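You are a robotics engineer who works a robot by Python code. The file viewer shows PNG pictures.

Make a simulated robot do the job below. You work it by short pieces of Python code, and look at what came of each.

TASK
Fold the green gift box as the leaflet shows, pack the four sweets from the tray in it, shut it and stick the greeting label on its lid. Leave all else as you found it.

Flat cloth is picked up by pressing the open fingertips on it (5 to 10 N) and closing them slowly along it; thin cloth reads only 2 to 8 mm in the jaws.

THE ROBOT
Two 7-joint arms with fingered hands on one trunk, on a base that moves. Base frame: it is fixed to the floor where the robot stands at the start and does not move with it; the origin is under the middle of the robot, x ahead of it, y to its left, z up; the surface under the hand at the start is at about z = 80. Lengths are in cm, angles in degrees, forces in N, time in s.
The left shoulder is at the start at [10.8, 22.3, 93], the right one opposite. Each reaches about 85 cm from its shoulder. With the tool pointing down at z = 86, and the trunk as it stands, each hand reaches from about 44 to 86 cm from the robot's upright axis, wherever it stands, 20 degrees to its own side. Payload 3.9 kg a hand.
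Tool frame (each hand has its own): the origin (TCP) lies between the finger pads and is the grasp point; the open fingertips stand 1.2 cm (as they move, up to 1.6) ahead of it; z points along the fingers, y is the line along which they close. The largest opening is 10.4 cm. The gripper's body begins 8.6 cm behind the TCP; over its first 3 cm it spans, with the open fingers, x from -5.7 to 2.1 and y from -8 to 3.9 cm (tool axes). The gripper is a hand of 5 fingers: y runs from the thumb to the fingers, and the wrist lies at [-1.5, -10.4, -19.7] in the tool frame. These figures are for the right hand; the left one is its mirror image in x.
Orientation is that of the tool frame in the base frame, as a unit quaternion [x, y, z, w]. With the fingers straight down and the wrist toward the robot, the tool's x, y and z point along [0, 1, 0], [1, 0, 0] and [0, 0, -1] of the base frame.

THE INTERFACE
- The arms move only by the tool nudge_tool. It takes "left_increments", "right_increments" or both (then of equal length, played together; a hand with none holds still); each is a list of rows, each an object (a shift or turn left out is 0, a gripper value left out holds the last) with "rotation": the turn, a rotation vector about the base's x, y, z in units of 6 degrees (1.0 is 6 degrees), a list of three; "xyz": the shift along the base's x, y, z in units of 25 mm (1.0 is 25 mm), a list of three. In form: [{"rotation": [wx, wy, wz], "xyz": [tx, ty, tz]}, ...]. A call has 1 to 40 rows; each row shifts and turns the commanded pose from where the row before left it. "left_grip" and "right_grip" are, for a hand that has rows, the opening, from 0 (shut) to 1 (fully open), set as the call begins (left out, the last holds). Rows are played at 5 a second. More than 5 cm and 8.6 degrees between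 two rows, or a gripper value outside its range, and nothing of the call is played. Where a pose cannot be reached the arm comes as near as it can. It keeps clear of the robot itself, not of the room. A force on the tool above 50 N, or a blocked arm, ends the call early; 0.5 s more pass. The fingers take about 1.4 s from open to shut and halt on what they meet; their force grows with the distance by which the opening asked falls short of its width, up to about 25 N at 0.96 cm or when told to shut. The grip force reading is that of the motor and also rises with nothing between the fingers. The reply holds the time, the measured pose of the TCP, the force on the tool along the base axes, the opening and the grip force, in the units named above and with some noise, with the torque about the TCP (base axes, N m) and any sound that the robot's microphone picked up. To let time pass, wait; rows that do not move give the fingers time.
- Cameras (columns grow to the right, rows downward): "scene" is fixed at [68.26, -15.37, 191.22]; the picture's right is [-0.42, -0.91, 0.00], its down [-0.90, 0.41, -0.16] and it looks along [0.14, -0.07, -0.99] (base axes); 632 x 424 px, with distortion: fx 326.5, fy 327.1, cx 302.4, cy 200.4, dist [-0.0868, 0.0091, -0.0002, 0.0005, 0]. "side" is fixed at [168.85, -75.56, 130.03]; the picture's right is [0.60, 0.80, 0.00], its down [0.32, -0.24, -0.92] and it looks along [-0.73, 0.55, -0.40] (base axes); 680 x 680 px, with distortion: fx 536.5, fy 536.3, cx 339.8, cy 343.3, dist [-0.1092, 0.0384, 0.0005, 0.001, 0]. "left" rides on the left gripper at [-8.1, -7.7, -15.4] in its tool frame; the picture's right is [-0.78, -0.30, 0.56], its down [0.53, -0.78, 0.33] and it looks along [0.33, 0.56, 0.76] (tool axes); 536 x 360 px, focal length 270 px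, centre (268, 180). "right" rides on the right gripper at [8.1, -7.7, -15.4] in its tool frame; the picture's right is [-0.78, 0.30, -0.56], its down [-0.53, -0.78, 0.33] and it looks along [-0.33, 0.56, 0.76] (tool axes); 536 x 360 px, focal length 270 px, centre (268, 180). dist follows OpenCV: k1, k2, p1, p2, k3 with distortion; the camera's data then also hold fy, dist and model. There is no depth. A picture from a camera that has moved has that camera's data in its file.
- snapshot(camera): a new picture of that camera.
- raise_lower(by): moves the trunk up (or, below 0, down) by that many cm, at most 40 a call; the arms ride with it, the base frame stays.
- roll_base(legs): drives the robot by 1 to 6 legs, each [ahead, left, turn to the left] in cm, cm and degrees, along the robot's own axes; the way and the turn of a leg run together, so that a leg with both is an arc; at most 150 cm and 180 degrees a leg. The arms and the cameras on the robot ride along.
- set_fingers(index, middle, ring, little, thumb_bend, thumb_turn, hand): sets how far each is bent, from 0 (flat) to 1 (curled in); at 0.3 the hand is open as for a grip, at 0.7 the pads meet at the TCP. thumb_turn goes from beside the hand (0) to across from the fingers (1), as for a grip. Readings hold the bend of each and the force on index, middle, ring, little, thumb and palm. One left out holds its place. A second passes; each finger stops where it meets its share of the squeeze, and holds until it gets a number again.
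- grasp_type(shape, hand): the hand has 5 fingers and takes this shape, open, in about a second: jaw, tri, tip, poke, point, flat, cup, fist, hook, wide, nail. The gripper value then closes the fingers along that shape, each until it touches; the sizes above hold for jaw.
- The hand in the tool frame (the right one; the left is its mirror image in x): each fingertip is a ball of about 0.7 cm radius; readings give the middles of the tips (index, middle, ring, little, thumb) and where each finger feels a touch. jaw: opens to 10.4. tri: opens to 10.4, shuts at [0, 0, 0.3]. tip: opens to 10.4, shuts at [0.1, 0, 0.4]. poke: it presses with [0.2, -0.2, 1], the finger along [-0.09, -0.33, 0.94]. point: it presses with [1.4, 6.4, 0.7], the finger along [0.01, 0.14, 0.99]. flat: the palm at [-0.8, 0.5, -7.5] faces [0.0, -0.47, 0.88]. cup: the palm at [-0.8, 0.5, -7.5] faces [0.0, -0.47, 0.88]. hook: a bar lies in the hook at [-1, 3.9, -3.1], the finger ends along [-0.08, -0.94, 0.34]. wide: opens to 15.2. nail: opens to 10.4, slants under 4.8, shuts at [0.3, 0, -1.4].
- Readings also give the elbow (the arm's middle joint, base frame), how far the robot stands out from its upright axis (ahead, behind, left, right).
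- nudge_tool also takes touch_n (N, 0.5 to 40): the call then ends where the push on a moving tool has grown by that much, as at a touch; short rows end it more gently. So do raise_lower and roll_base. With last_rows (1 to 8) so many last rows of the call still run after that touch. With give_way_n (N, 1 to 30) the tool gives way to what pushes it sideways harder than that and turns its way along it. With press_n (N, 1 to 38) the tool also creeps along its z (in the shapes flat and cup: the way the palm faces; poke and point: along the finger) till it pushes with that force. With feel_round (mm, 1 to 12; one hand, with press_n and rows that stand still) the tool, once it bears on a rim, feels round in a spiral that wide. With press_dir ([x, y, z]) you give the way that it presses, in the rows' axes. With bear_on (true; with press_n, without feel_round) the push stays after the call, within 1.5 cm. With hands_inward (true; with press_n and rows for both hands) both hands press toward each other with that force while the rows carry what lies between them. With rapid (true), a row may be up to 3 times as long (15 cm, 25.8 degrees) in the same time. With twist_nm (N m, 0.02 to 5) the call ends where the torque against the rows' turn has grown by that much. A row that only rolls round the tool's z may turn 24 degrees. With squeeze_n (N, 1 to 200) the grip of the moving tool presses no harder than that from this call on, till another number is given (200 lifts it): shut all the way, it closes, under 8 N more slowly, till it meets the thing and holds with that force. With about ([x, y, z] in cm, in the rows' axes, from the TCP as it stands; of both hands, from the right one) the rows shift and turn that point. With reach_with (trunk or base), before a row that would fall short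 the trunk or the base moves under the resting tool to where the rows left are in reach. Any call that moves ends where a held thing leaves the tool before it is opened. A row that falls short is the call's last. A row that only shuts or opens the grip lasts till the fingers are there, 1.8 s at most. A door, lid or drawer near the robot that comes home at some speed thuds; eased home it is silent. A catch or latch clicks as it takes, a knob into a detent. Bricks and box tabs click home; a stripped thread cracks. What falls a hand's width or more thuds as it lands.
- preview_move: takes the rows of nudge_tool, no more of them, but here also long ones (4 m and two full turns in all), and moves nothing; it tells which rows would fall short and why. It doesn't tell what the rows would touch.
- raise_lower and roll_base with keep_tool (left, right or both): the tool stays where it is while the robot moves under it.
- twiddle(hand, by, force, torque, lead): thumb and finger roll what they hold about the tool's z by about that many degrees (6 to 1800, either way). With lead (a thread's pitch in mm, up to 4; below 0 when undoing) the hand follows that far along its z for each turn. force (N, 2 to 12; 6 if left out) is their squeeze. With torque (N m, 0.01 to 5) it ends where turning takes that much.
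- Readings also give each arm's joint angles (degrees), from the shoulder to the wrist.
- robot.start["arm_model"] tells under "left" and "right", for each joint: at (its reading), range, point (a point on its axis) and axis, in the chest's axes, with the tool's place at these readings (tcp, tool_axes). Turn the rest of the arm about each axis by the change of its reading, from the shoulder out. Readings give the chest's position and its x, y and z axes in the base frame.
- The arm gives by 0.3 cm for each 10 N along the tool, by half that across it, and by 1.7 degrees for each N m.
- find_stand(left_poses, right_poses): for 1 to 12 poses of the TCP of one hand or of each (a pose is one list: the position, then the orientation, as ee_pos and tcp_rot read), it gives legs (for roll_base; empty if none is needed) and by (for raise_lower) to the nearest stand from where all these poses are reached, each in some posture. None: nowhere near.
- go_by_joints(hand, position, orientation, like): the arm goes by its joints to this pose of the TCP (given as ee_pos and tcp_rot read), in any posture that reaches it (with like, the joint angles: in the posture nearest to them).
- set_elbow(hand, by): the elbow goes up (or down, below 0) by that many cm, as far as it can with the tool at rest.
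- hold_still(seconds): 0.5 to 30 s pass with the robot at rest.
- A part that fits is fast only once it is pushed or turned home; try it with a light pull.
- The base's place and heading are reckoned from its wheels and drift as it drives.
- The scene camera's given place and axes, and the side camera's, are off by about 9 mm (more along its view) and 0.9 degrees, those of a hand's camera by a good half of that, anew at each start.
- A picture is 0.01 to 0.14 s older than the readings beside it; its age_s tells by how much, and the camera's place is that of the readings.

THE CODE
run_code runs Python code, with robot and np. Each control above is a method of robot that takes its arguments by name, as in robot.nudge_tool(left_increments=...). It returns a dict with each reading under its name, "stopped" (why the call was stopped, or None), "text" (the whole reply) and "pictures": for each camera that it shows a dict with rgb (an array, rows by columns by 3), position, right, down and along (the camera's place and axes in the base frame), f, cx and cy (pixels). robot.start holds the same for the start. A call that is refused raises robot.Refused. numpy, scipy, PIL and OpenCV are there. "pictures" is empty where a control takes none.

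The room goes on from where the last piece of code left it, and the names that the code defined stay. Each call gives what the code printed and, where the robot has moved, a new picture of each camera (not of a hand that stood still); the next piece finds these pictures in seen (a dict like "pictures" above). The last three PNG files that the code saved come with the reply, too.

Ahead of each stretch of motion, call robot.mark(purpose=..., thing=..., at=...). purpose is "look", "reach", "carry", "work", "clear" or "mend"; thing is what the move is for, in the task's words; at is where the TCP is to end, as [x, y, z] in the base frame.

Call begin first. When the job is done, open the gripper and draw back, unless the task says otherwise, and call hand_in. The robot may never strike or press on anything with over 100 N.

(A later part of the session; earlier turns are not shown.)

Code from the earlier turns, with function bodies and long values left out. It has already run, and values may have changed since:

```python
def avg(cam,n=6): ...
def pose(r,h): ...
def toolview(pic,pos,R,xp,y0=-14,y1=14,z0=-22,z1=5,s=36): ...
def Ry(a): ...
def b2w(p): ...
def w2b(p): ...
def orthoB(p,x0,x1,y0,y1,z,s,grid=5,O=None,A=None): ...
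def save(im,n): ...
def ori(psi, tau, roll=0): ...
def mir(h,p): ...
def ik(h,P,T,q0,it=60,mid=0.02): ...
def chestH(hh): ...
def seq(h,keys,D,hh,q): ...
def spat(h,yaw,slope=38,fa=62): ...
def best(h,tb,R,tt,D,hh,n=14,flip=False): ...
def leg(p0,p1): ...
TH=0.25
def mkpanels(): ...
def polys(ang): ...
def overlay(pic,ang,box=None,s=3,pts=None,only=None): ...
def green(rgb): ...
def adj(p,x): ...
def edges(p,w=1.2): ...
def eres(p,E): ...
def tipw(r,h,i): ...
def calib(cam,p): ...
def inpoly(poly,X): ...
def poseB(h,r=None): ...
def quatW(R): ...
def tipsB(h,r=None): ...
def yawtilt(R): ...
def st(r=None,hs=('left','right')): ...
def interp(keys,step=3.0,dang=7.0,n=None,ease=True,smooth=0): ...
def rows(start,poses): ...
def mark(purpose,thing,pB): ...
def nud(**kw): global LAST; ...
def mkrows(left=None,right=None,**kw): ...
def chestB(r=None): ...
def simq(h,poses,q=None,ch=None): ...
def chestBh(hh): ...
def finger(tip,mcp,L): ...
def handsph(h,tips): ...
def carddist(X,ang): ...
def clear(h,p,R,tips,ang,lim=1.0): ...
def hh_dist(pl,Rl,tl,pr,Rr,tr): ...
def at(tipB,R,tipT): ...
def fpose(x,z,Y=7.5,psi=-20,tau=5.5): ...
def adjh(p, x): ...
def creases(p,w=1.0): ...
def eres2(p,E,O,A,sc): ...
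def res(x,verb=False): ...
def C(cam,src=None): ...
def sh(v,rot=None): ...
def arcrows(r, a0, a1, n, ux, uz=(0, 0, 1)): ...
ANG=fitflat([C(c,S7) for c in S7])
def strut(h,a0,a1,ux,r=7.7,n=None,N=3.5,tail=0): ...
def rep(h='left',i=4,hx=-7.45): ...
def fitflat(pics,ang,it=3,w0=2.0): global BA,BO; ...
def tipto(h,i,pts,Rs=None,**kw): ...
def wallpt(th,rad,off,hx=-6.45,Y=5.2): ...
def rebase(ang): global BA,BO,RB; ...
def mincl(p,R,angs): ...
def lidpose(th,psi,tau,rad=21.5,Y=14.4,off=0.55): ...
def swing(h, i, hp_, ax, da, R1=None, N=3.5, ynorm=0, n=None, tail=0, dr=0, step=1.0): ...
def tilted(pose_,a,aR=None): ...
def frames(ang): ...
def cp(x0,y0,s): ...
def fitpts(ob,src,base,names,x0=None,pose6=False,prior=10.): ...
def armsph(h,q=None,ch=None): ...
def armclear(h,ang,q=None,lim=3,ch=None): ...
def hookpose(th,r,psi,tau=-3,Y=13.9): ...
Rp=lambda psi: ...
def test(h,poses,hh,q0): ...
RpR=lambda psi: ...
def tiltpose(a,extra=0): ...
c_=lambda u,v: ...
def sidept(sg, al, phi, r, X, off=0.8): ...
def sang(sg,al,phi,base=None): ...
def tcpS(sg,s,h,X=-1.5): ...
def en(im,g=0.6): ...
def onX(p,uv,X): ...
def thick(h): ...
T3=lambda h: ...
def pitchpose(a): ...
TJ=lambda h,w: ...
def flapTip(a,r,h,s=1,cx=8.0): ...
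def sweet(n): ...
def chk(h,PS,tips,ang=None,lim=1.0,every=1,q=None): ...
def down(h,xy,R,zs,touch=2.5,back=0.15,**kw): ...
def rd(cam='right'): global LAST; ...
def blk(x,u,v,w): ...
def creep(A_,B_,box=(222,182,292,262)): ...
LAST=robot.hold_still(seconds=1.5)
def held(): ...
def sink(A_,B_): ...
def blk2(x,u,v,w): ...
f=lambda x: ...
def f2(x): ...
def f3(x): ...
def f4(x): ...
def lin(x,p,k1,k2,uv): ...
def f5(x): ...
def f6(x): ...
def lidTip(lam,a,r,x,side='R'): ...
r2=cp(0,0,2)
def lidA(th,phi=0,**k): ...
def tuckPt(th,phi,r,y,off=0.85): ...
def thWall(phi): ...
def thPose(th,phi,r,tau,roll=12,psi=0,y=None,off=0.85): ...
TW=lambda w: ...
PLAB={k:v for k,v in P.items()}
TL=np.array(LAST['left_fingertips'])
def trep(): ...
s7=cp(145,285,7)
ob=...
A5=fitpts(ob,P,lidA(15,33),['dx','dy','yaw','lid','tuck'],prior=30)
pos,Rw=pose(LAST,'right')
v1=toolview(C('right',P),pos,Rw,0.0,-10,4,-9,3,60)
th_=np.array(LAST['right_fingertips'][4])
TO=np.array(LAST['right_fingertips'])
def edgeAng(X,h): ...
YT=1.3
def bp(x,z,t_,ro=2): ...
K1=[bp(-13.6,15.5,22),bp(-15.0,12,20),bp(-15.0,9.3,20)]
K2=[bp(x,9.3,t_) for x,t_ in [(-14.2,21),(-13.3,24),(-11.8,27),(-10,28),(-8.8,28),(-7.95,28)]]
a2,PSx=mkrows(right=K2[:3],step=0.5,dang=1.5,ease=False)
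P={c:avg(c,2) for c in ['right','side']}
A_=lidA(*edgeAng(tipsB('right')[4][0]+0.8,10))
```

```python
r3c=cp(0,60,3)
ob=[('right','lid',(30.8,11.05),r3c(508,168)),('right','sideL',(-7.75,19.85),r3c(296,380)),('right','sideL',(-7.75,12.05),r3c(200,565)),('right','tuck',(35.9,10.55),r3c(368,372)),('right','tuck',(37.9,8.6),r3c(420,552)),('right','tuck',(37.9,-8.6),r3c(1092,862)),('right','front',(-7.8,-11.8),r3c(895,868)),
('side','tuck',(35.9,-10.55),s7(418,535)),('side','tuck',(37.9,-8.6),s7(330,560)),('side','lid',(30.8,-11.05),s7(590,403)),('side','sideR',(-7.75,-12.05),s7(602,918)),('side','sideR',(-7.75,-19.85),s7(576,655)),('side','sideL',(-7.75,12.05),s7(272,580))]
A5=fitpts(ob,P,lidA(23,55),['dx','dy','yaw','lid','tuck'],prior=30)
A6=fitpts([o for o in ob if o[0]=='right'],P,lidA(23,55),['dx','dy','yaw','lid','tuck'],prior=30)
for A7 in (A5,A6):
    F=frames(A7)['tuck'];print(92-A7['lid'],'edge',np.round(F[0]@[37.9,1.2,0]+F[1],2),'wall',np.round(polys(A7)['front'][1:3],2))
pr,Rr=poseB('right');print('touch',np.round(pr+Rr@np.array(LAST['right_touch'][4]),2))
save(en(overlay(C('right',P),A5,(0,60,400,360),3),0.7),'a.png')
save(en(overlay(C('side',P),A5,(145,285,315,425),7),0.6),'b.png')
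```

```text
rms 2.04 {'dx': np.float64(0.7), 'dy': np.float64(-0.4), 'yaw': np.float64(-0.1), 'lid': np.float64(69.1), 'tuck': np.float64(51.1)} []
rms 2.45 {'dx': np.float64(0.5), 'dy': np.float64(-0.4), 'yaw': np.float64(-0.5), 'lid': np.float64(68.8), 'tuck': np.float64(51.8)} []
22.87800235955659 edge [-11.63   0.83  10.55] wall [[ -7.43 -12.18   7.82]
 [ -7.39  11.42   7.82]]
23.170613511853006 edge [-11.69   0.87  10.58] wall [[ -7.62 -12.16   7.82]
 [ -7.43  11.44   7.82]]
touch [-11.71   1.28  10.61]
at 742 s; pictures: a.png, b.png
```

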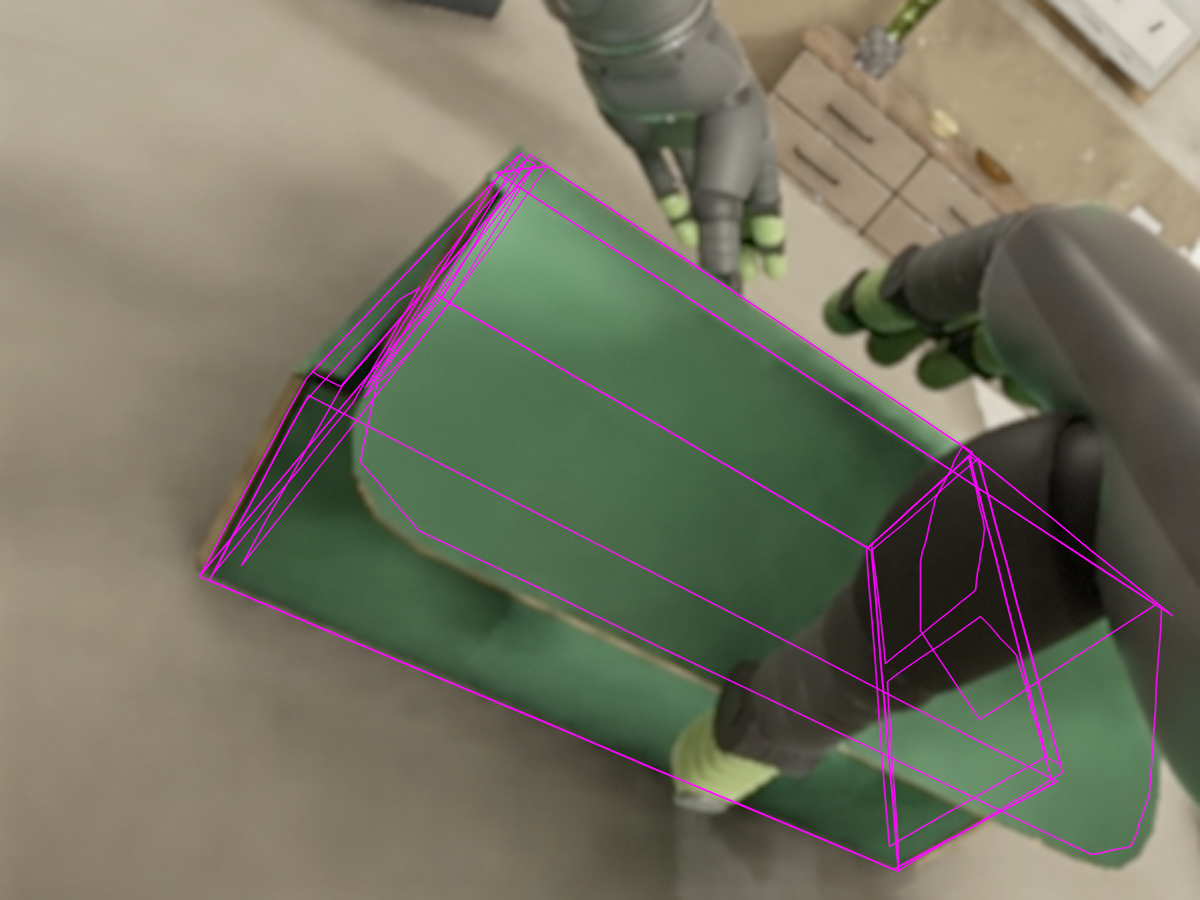

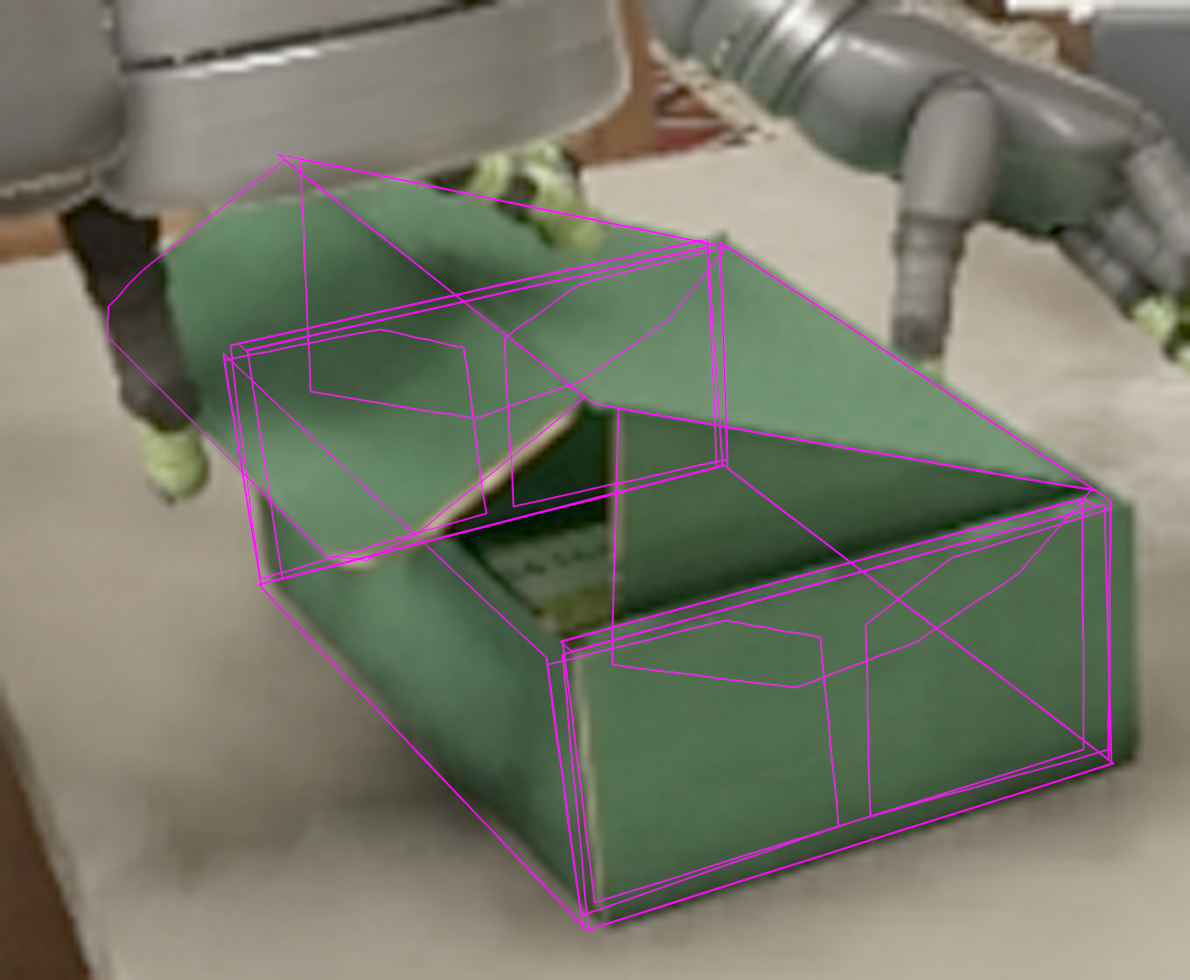

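```python
ANG.update(dx=0.7,dy=-0.4,yaw=-0.1,front=90);rebase(ANG)
th_=np.array(LAST['right_fingertips'][4]);b=tipsB('right')[4];print(np.round(b,2));YT=b[1]
K=[bp(-10.5,9.2,27.5),bp(-8.2,9.2,26)]
a2,PSx=mkrows(right=K,step=0.6,dang=1.5)
mark('work','green gift box: tuck flap',K[-1][0])
nud(right_increments=a2['right_increments']+[{}]*2);trep()
P={c:avg(c,2) for c in ['right','side']}
pr,Rr=poseB('right');tp=pr+Rr@np.array(LAST['right_touch'][4]);print('touch',np.round(tp,2))
A_=lidA(*edgeAng(tp[0]+0.1,tp[2]));print(92-A_['lid'],A_['tuck'])
save(en(overlay(C('right',P),A_,(0,60,400,360),3),0.7),'a.png')
save(en(overlay(C('side',P),A_,(145,285,315,425),7),0.6),'b.png')
```

```text
[-12.8    1.56   9.16]
ball [-7.91  1.42  9.24] F [-3.1  0.1  0. ] ff [0.0, 0.0, 0.0, 0.1, 2.9, 0.1] touch [0.11, -5.01, -1.28] tip [-0.02, -5.85, 0.07] left 3.8 [8.95 1.45 5.65] None []
touch [-7.75  1.5  10.82]
36.770467144306856 97.2302220430785
at 747 s; pictures: scene, right, left, side, a.png, b.png
```

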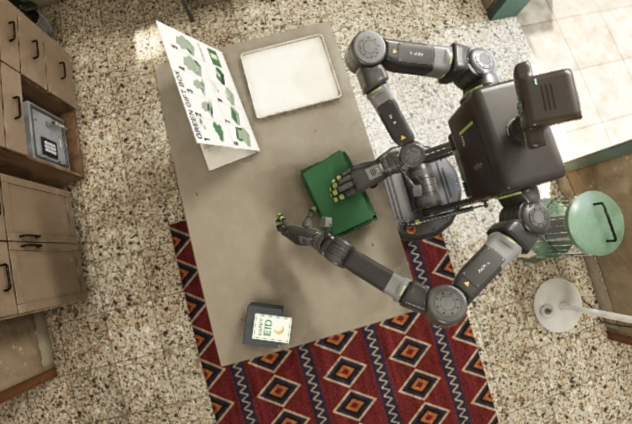

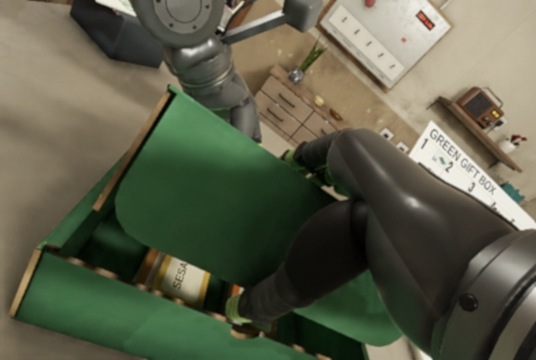

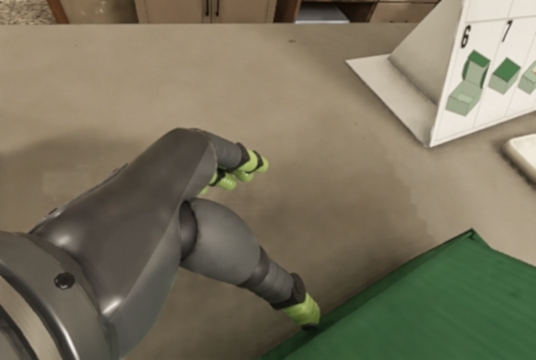

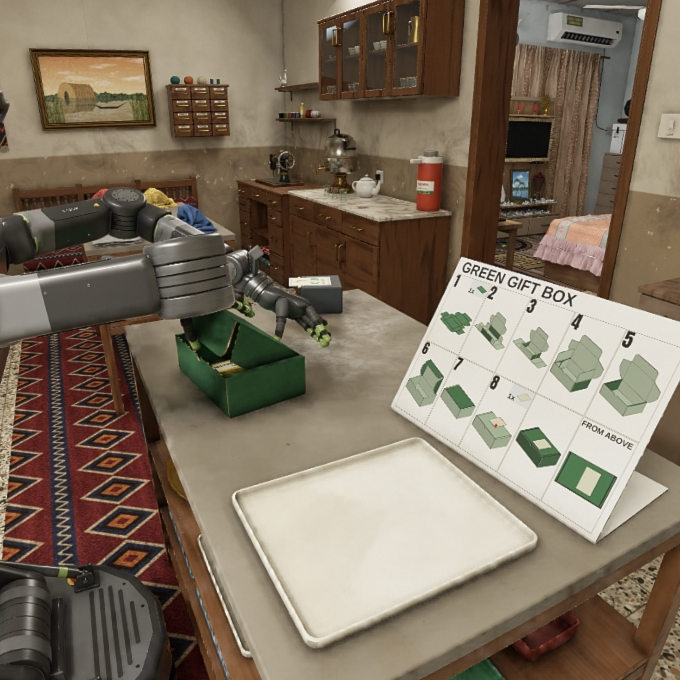

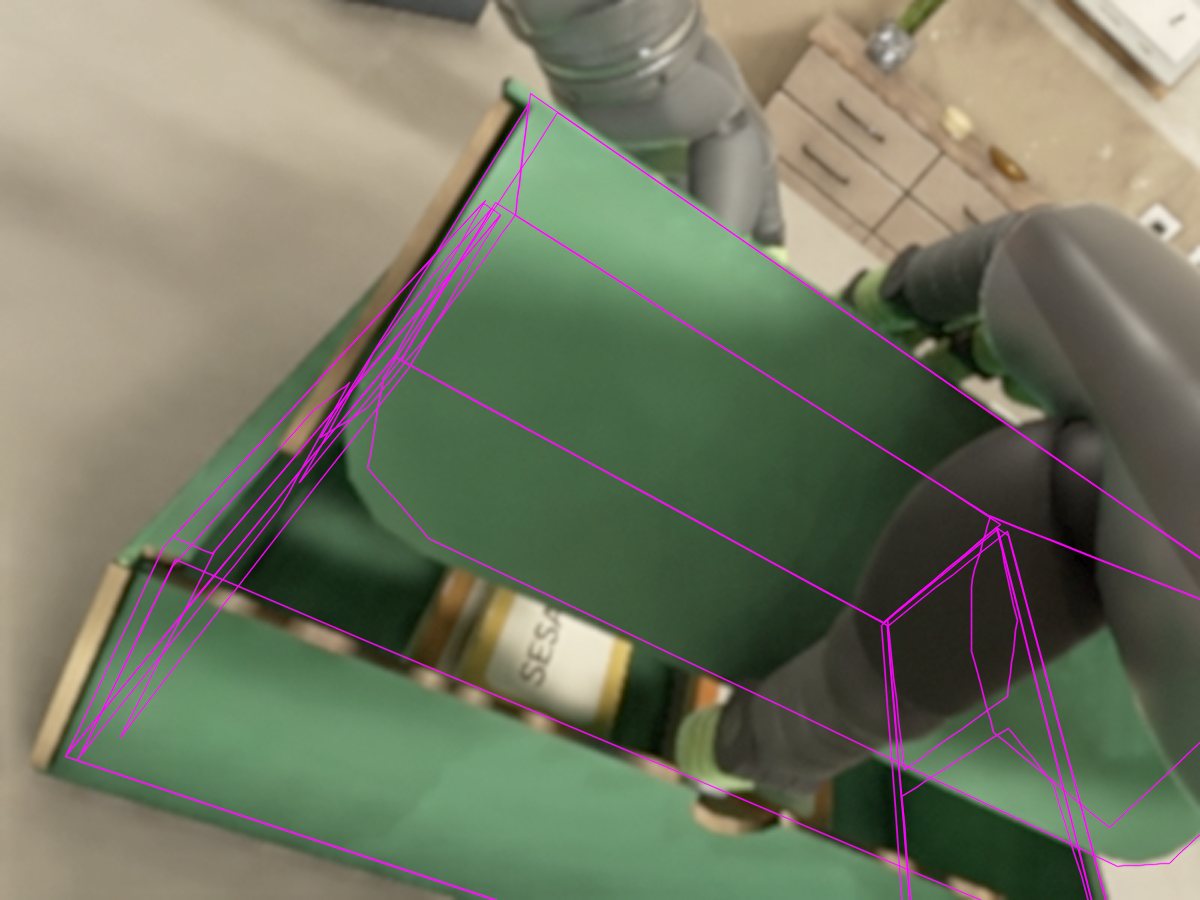

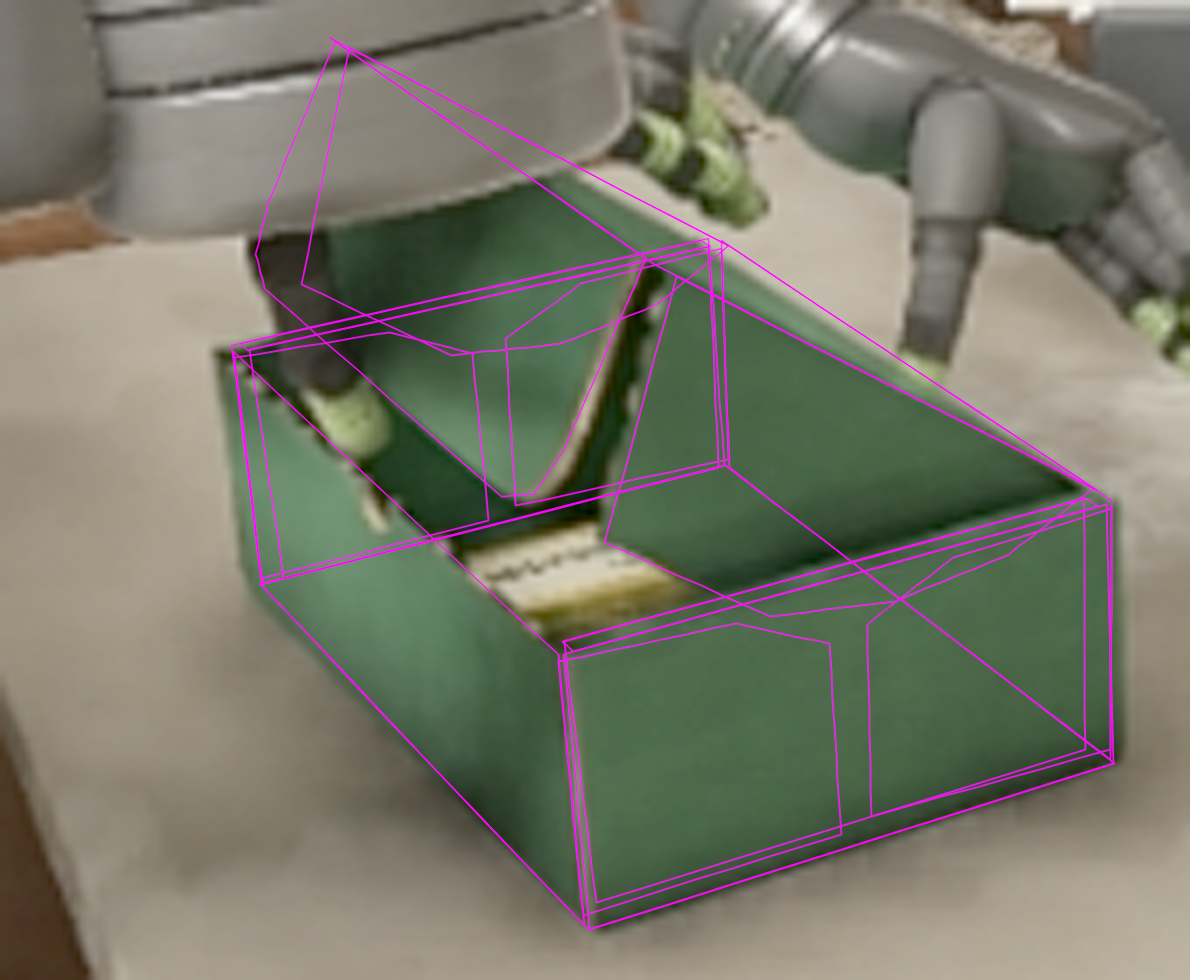

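```python
ob=[('right','lid',(30.8,11.05),r3c(512,86)),('right','sideL',(-7.75,19.85),r3c(122,566)),('right','sideL',(-7.75,12.05),r3c(42,764)),('right','dustL',(27.75,17.85),r3c(291,450)),('right','tuck',(35.9,10.55),r3c(352,408)),('right','tuck',(37.9,8.6),r3c(425,553)),('right','tuck',(37.9,-8.6),r3c(1115,862)),('right','front',(-15.5,1.25),r3c(690,780)),('right','front',(-15.5,-1.25),r3c(790,822)),
('side','tuck',(35.9,-10.55),s7(562,452)),('side','tuck',(37.9,-8.6),s7(500,498)),('side','lid',(30.8,-11.05),s7(648,260)),('side','dustR',(27.75,-17.85),s7(596,535)),('side','sideR',(-7.75,-12.05),s7(590,922)),('side','sideL',(-7.75,19.85),s7(218,356)),('side','sideL',(-7.75,12.05),s7(247,580))]
A5=fitpts(ob,P,dict(A_),['dx','dy','yaw','lid','tuck','front'],prior=30)
A6=fitpts([o for o in ob if o[0]=='right'],P,dict(A_),['dx','dy','yaw','lid','tuck','front'],prior=30)
for A7 in (A5,A6):
    F=frames(A7);print(92-A7['lid'],'edge outer',[np.round(F['tuck'][0]@[37.9,y,0]+F['tuck'][1],2) for y in (-8.6,1.2,8.6)],'wall inner',[np.round(F['front'][0]@[-15.5,y,TH]+F['front'][1],2) for y in (-8.6,1.2,8.6)])
save(en(overlay(C('right',P),A6,(0,60,400,360),3),0.7),'a.png')
print(LAST['right_bend'],LAST['right_gripper_width'],LAST['left_gripper_width'])
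```

```text
rms 1.77 {'dx': np.float64(-0.2), 'dy': np.float64(0.3), 'yaw': np.float64(1.4), 'lid': np.float64(55.2), 'tuck': np.float64(97.2), 'front': np.float64(91.0)} []
rms 2.16 {'dx': np.float64(-0.2), 'dy': np.float64(0.4), 'yaw': np.float64(1.7), 'lid': np.float64(55.2), 'tuck': np.float64(96.3), 'front': np.float64(90.5)} []
36.81687744474975 edge outer [array([-7.77, -8.46, 10.9 ]), array([-8.  ,  1.34, 10.9 ]), array([-8.18,  8.74, 10.9 ])] wall inner [array([-7.55, -8.45,  7.82]), array([-7.78,  1.34,  7.82]), array([-7.96,  8.74,  7.82])]
36.83720625707125 edge outer [array([-7.74, -8.46, 10.96]), array([-8.04,  1.34, 10.96]), array([-8.26,  8.74, 10.96])] wall inner [array([-7.5 , -8.45,  7.82]), array([-7.79,  1.35,  7.82]), array([-8.01,  8.74,  7.82])]
[0.3, 0.3, 0.3, 0.3, 0.37, 0.97] 9.48 9.92
at 747 s; pictures: a.png
```

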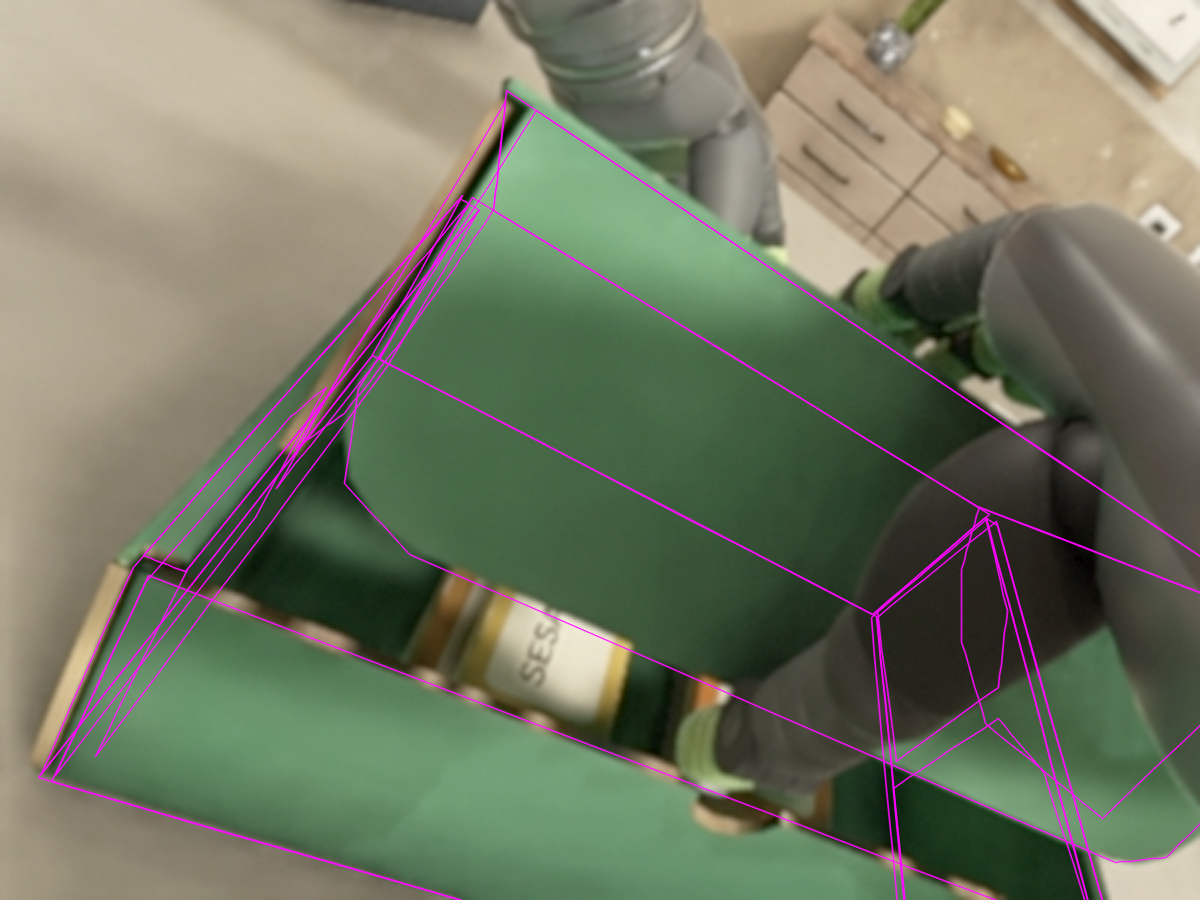

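```python
ANG.update(dx=-0.2,dy=0.35,yaw=1.5,front=90.5);rebase(ANG)
th_=np.array(LAST['right_fingertips'][4]);b=tipsB('right')[4];print(np.round(b,2));YT=b[1]
p0,R0=poseB('right');K=[at((b[0]+0.12,YT,9.2),ori(yawtilt(R0)[0],21,2),th_)]
a2,PSx=mkrows(right=K,step=0.5,dang=2.0,ease=False)
mark('work','green gift box: lid and tuck flap',K[-1][0])
nud(**a2);trep()
LAST=robot.set_fingers(hand='right',index=0.41,middle=0.41,ring=0.41);trep();print(LAST['right_bend'],np.round(tipsB('right'),2),LAST.get('right_touch'))
P={c:avg(c,2) for c in ['right','side']}
A_=lidA(31,105)
save(en(overlay(C('right',P),A_,(0,60,400,360),3),0.7),'a.png')
save(en(overlay(C('side',P),A_,(145,285,315,425),7),0.6),'b.png')
```

```text
[-7.68  1.28  9.24]
ball [-7.37  1.41  9.31] F [-2.  -1.2 -0.3] ff [0.1, 0.1, 0.1, 0.1, 2.0, 0.0] touch [0.09, -5.06, -1.51] tip [-0.02, -5.85, 0.07] left 1.8 [9.02 0.66 5.85] None []
ball [-7.23  1.57  9.34] F [-0.7 -0.7  0.2] ff [0.5, 3.5, 1.9, 0.2, 3.9, 0.1] touch [0.19, -5.01, -1.34] tip [0.09, -5.64, 0.17] left 0.5 [8.99 0.88 5.63] None []
[0.37, 0.38, 0.39, 0.3, 0.36, 0.97] [[ 2.73  1.69 12.97]
 [ 2.7   0.05 12.93]
 [ 2.35 -1.54 13.2 ]
 [ 2.44 -3.23 15.29]
 [-7.23  1.57  9.34]] [[0.67, 4.45, 0.72], [-1.05, 4.42, 0.68], [-2.82, 4.28, 0.26], None, [0.19, -5.01, -1.34]]
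at 751 s; pictures: scene, right, side, a.png, b.png
```

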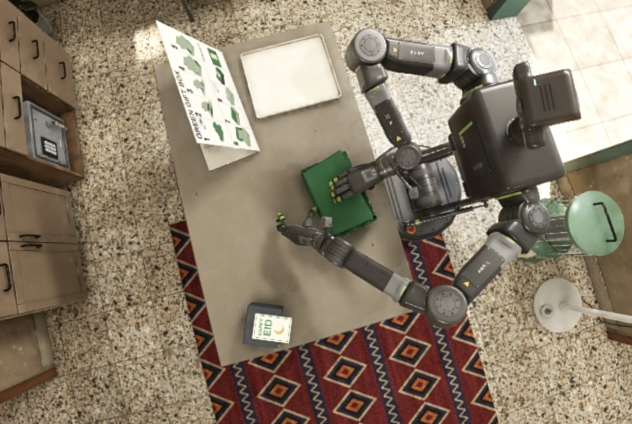

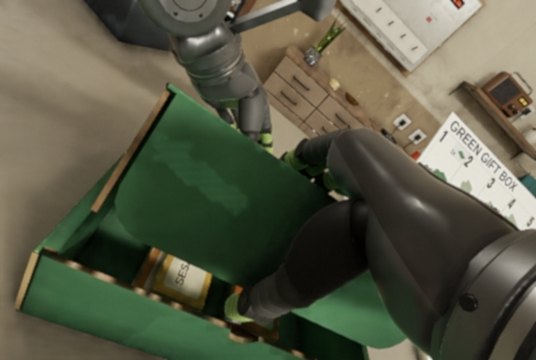

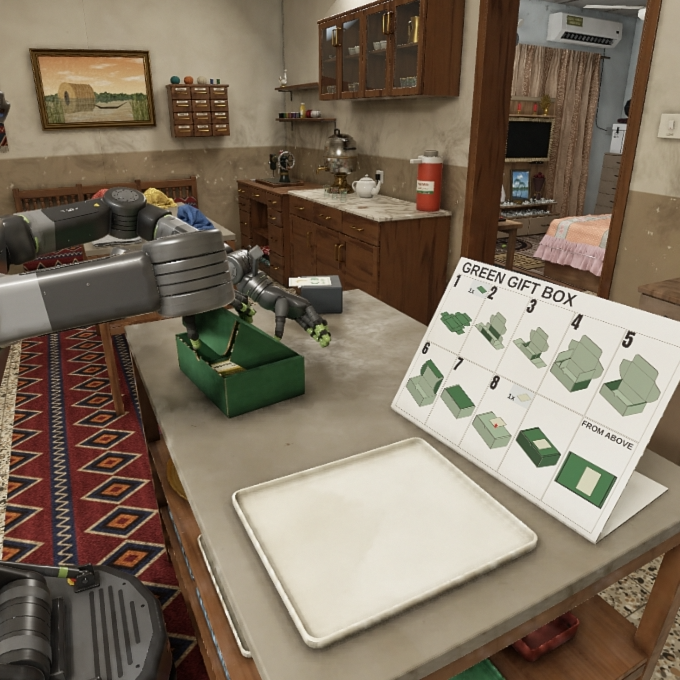

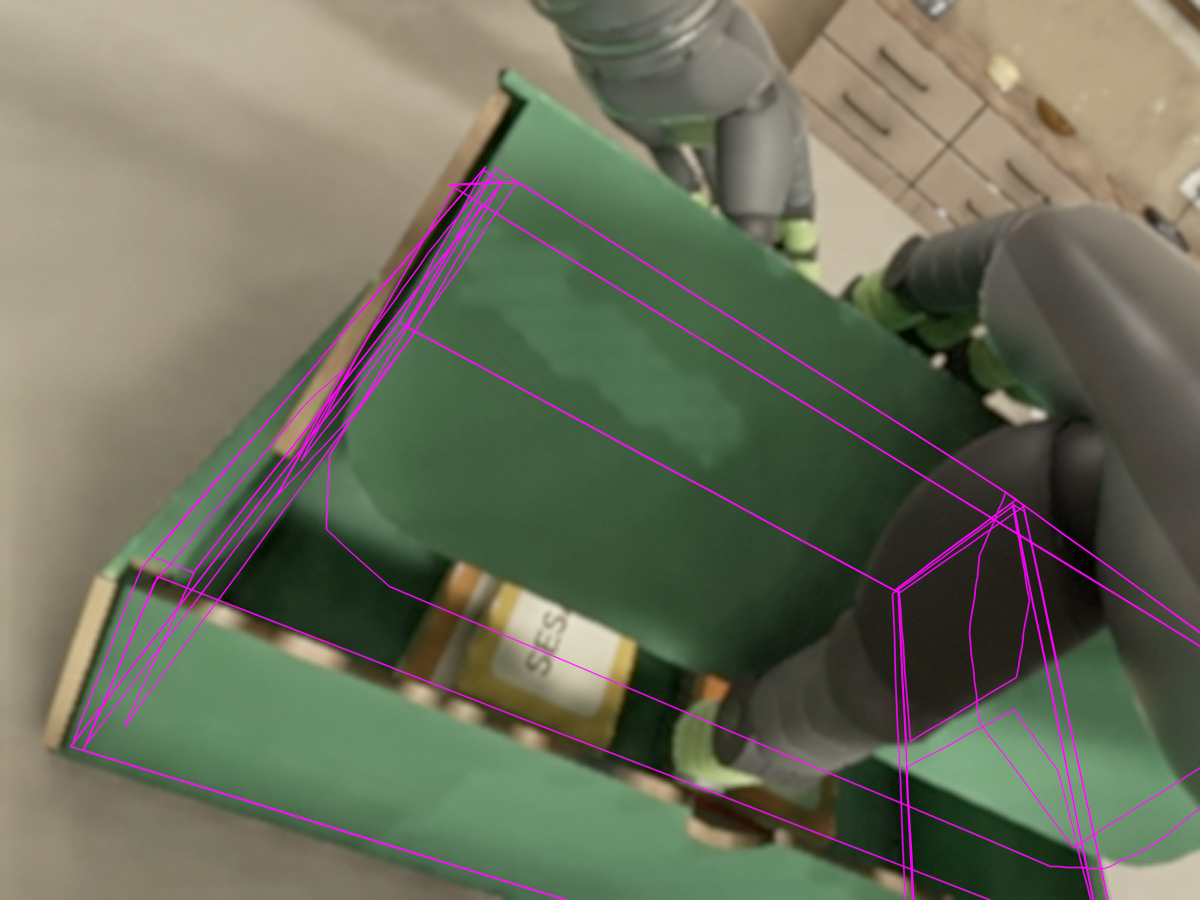

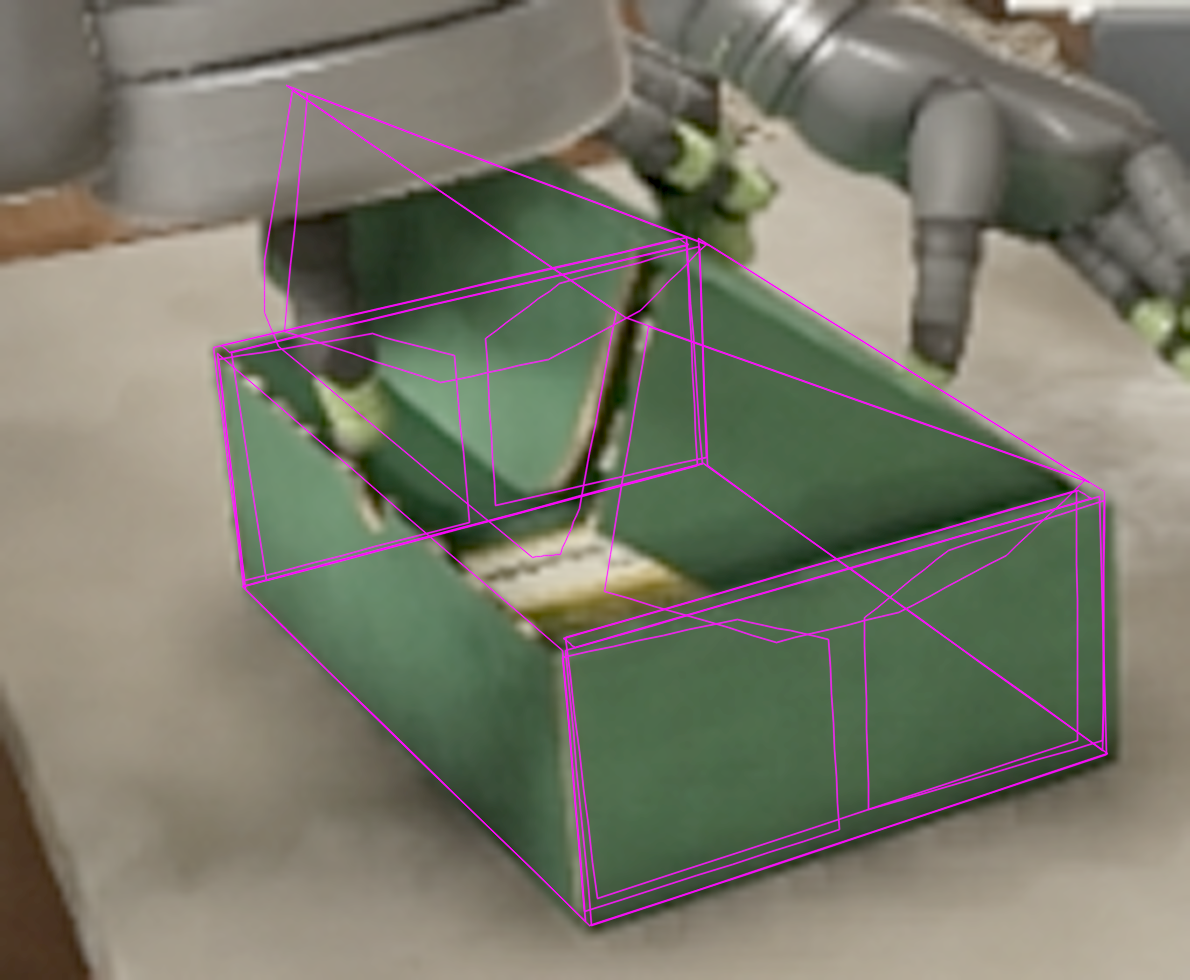

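```python
th_=np.array(LAST['right_fingertips'][4]);b=tipsB('right')[4];p0,R0=poseB('right');ps=yawtilt(R0)[0];print(yawtilt(R0))
K=[at((-7.5,b[1],9.35),ori(ps,13.5,2),th_)]
a2,PSx=mkrows(right=K,step=0.5,dang=1.1,ease=False)
mark('work','green gift box: lid and tuck flap',K[-1][0])
nud(right_increments=a2['right_increments']+[{}],touch_n=12);trep();print(LAST['right_bend'],np.round(tipsB('right'),2),LAST.get('right_touch'),yawtilt(poseB('right')[1]))
P={c:avg(c,2) for c in ['right','side']}
A_=lidA(30,105)
save(en(overlay(C('right',P),A_,(0,60,400,360),3),0.7),'a.png')
save(en(overlay(C('side',P),A_,(145,285,315,425),7),0.6),'b.png')
```

```text
[-1.3, 21.3, 1.9]
ball [-7.74  1.58  9.28] F [-2.   1.1  0.6] ff [0.0, 1.3, 0.0, 0.0, 2.0, 0.1] touch [0.14, -5.17, 0.39] tip [0.19, -5.69, 0.19] left 0.9 [9.23 0.54 5.55] None []
[0.41, 0.41, 0.41, 0.3, 0.37, 0.97] [[ 2.3   1.75 11.45]
 [ 2.12 -0.02 11.32]
 [ 2.12 -1.63 11.79]
 [ 2.74 -3.28 13.82]
 [-7.74  1.58  9.28]] [None, [-1.41, 4.24, 0.99], None, None, [0.14, -5.17, 0.39]] [-1.2, 13.3, 2.0]
at 753 s; pictures: scene, right, left, side, a.png, b.png
```

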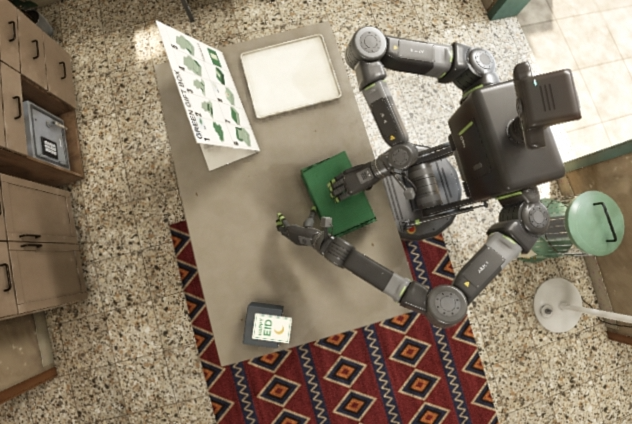

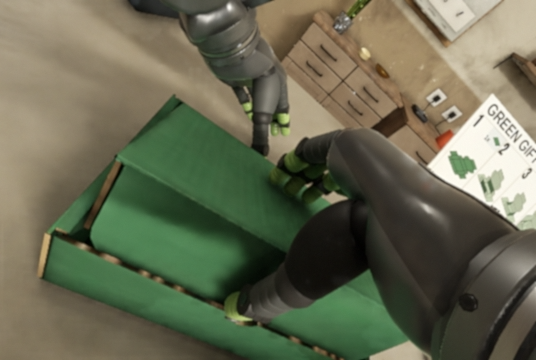

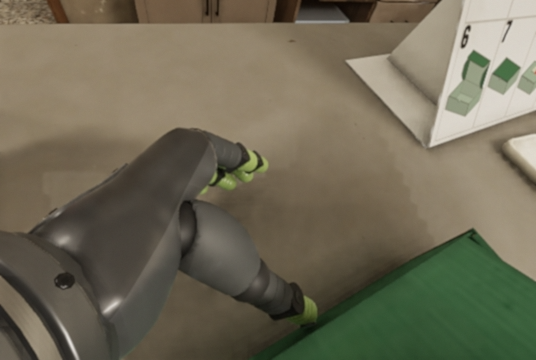

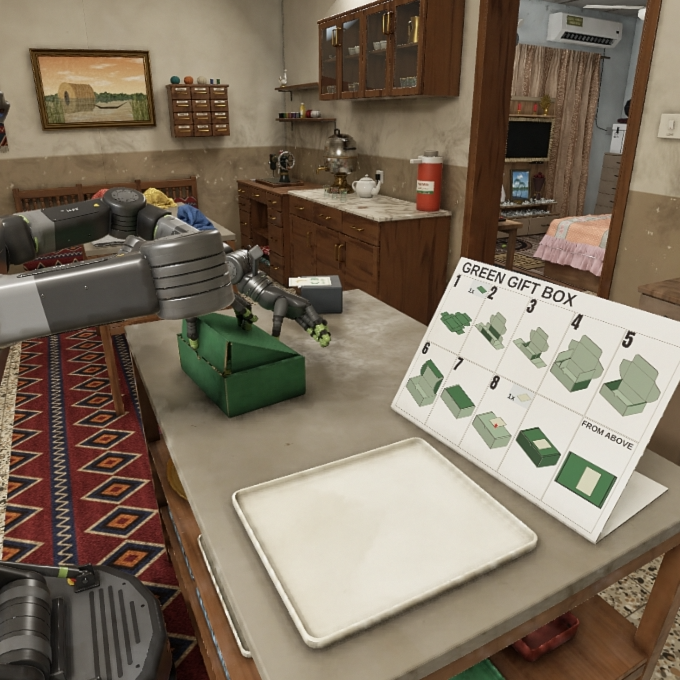

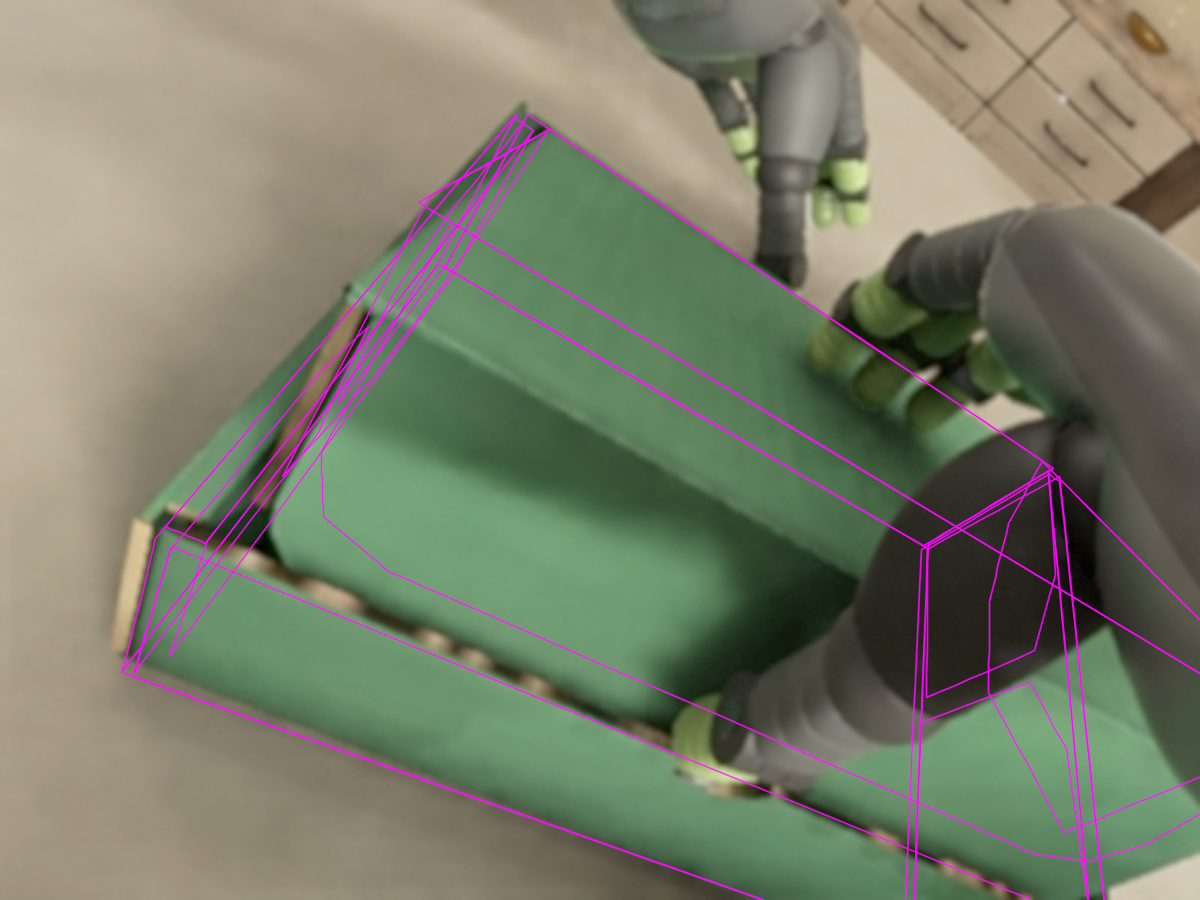

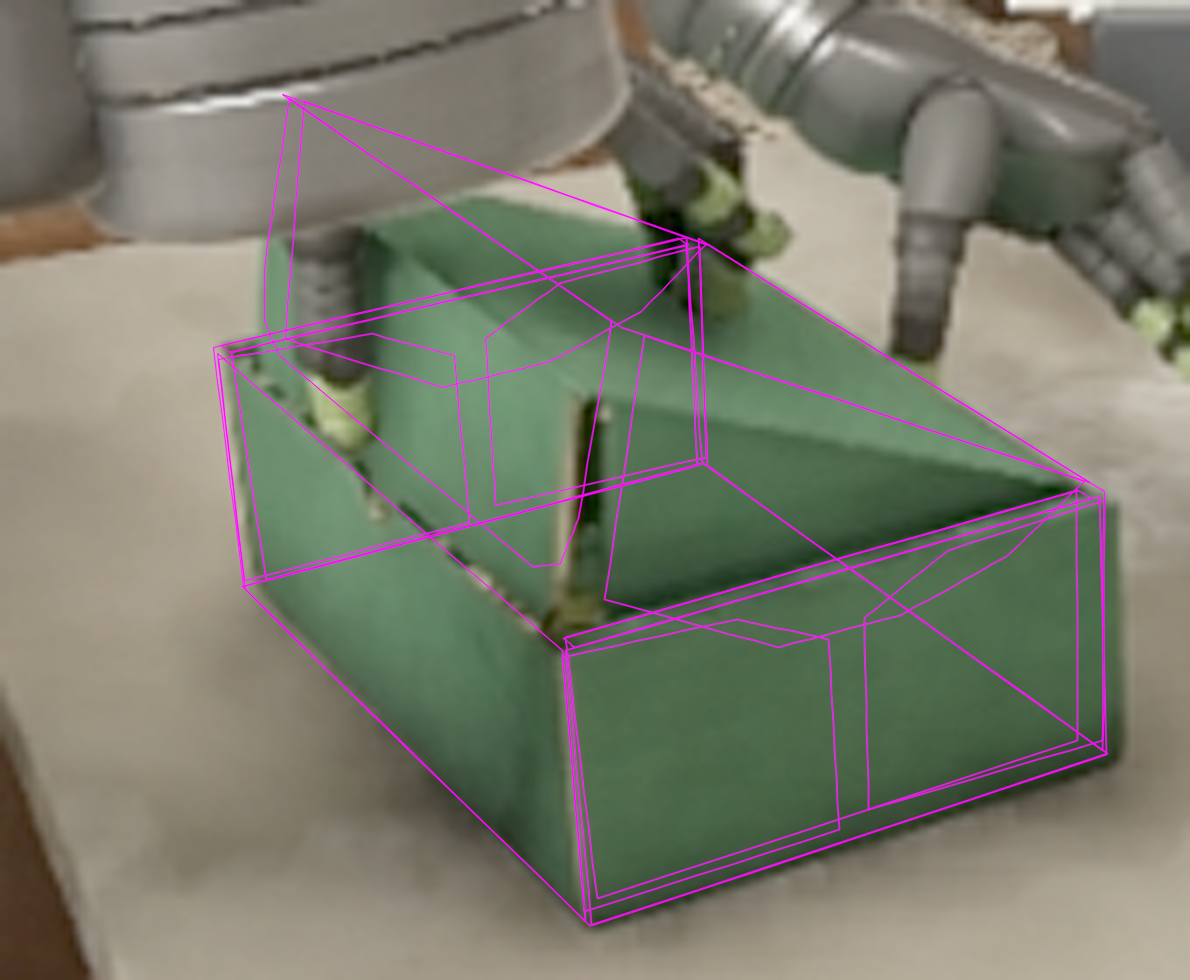

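```python
TO=np.array(LAST['right_fingertips']);tm=TO[1];b=tipsB('right')[1]
def mp(x,z,t_): return at((x,b[1],z),ori(0,t_,1),tm)
K=[mp(0.5,12.2,15),mp(-1.8,12.2,17),mp(-2.8,11.0,17),mp(-3.2,9.8,17)]
a2,PSx=mkrows(right=K,step=1.0,dang=3,smooth=1)
for (p,R),qq in zip(PSx['right'],simq('right',PSx['right'])): print(np.round(p+R@tm,1),np.round(p+R@TO[4],1),qq[0][3],qq[1])
mark('work','green gift box: lid',mp(-3.2,8.7,17)[0])
nud(**a2);trep()
p0,R0=poseB('right')
nud(right_increments=[{'xyz':[0,0,-0.25/2.5]}]*8,touch_n=6);trep();print(np.round(tipsB('right'),2))
P={c:avg(c,2) for c in ['right','side']}
A_=lidA(0,90)
save(en(overlay(C('right',P),None,(0,60,400,360),3),0.7),'a.png')
save(en(overlay(C('side',P),A_,(145,285,315,425),7),0.6),'b.png')
```

```text
[ 1.6 -0.  11.6] [-8.3  1.5  9.5] 123 0.0
[ 0.8 -0.  12. ] [-9.1  1.4  9.7] 125 0.0
[-0.2 -0.  12.2] [-10.    1.3   9.7] 128 0.0
[-1.1 -0.  12.1] [-10.9   1.3   9.5] 130 0.0
[-2.  -0.  11.8] [-11.7   1.3   9.1] 132 0.0
[-2.6 -0.  11.1] [-12.3   1.3   8.4] 133 0.0
[-3.  -0.  10.4] [-12.7   1.3   7.7] 133 0.0
[-3.2 -0.   9.8] [-12.9   1.3   7.1] 134 0.0
ball [-8.07  1.28  9.7 ] F [ 0.7 -0.2  1. ] ff [0.0, 1.6, 0.1, 0.0, 0.0, 0.1] touch None tip [0.08, -5.42, 0.2] left 0.2 [9.26 0.53 5.48] stopped in row 3 (right hand): the held thing left the tool; the commanded pose is now the measured one []
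ball [-8.48  1.55  7.55] F [-2.5 -0.1  3.5] ff [0.0, 1.7, 0.0, 0.1, 1.6, 0.0] touch [0.08, -4.98, 0.37] tip [0.18, -5.64, 0.17] left 0.8 [9.23 0.58 5.53] None []
[[ 1.47  1.84  9.86]
 [ 0.92  0.09  9.66]
 [ 1.32 -1.54 10.23]
 [ 1.91 -3.17 12.28]
 [-8.48  1.55  7.55]]
at 757 s; pictures: scene, right, side, a.png, b.png
```

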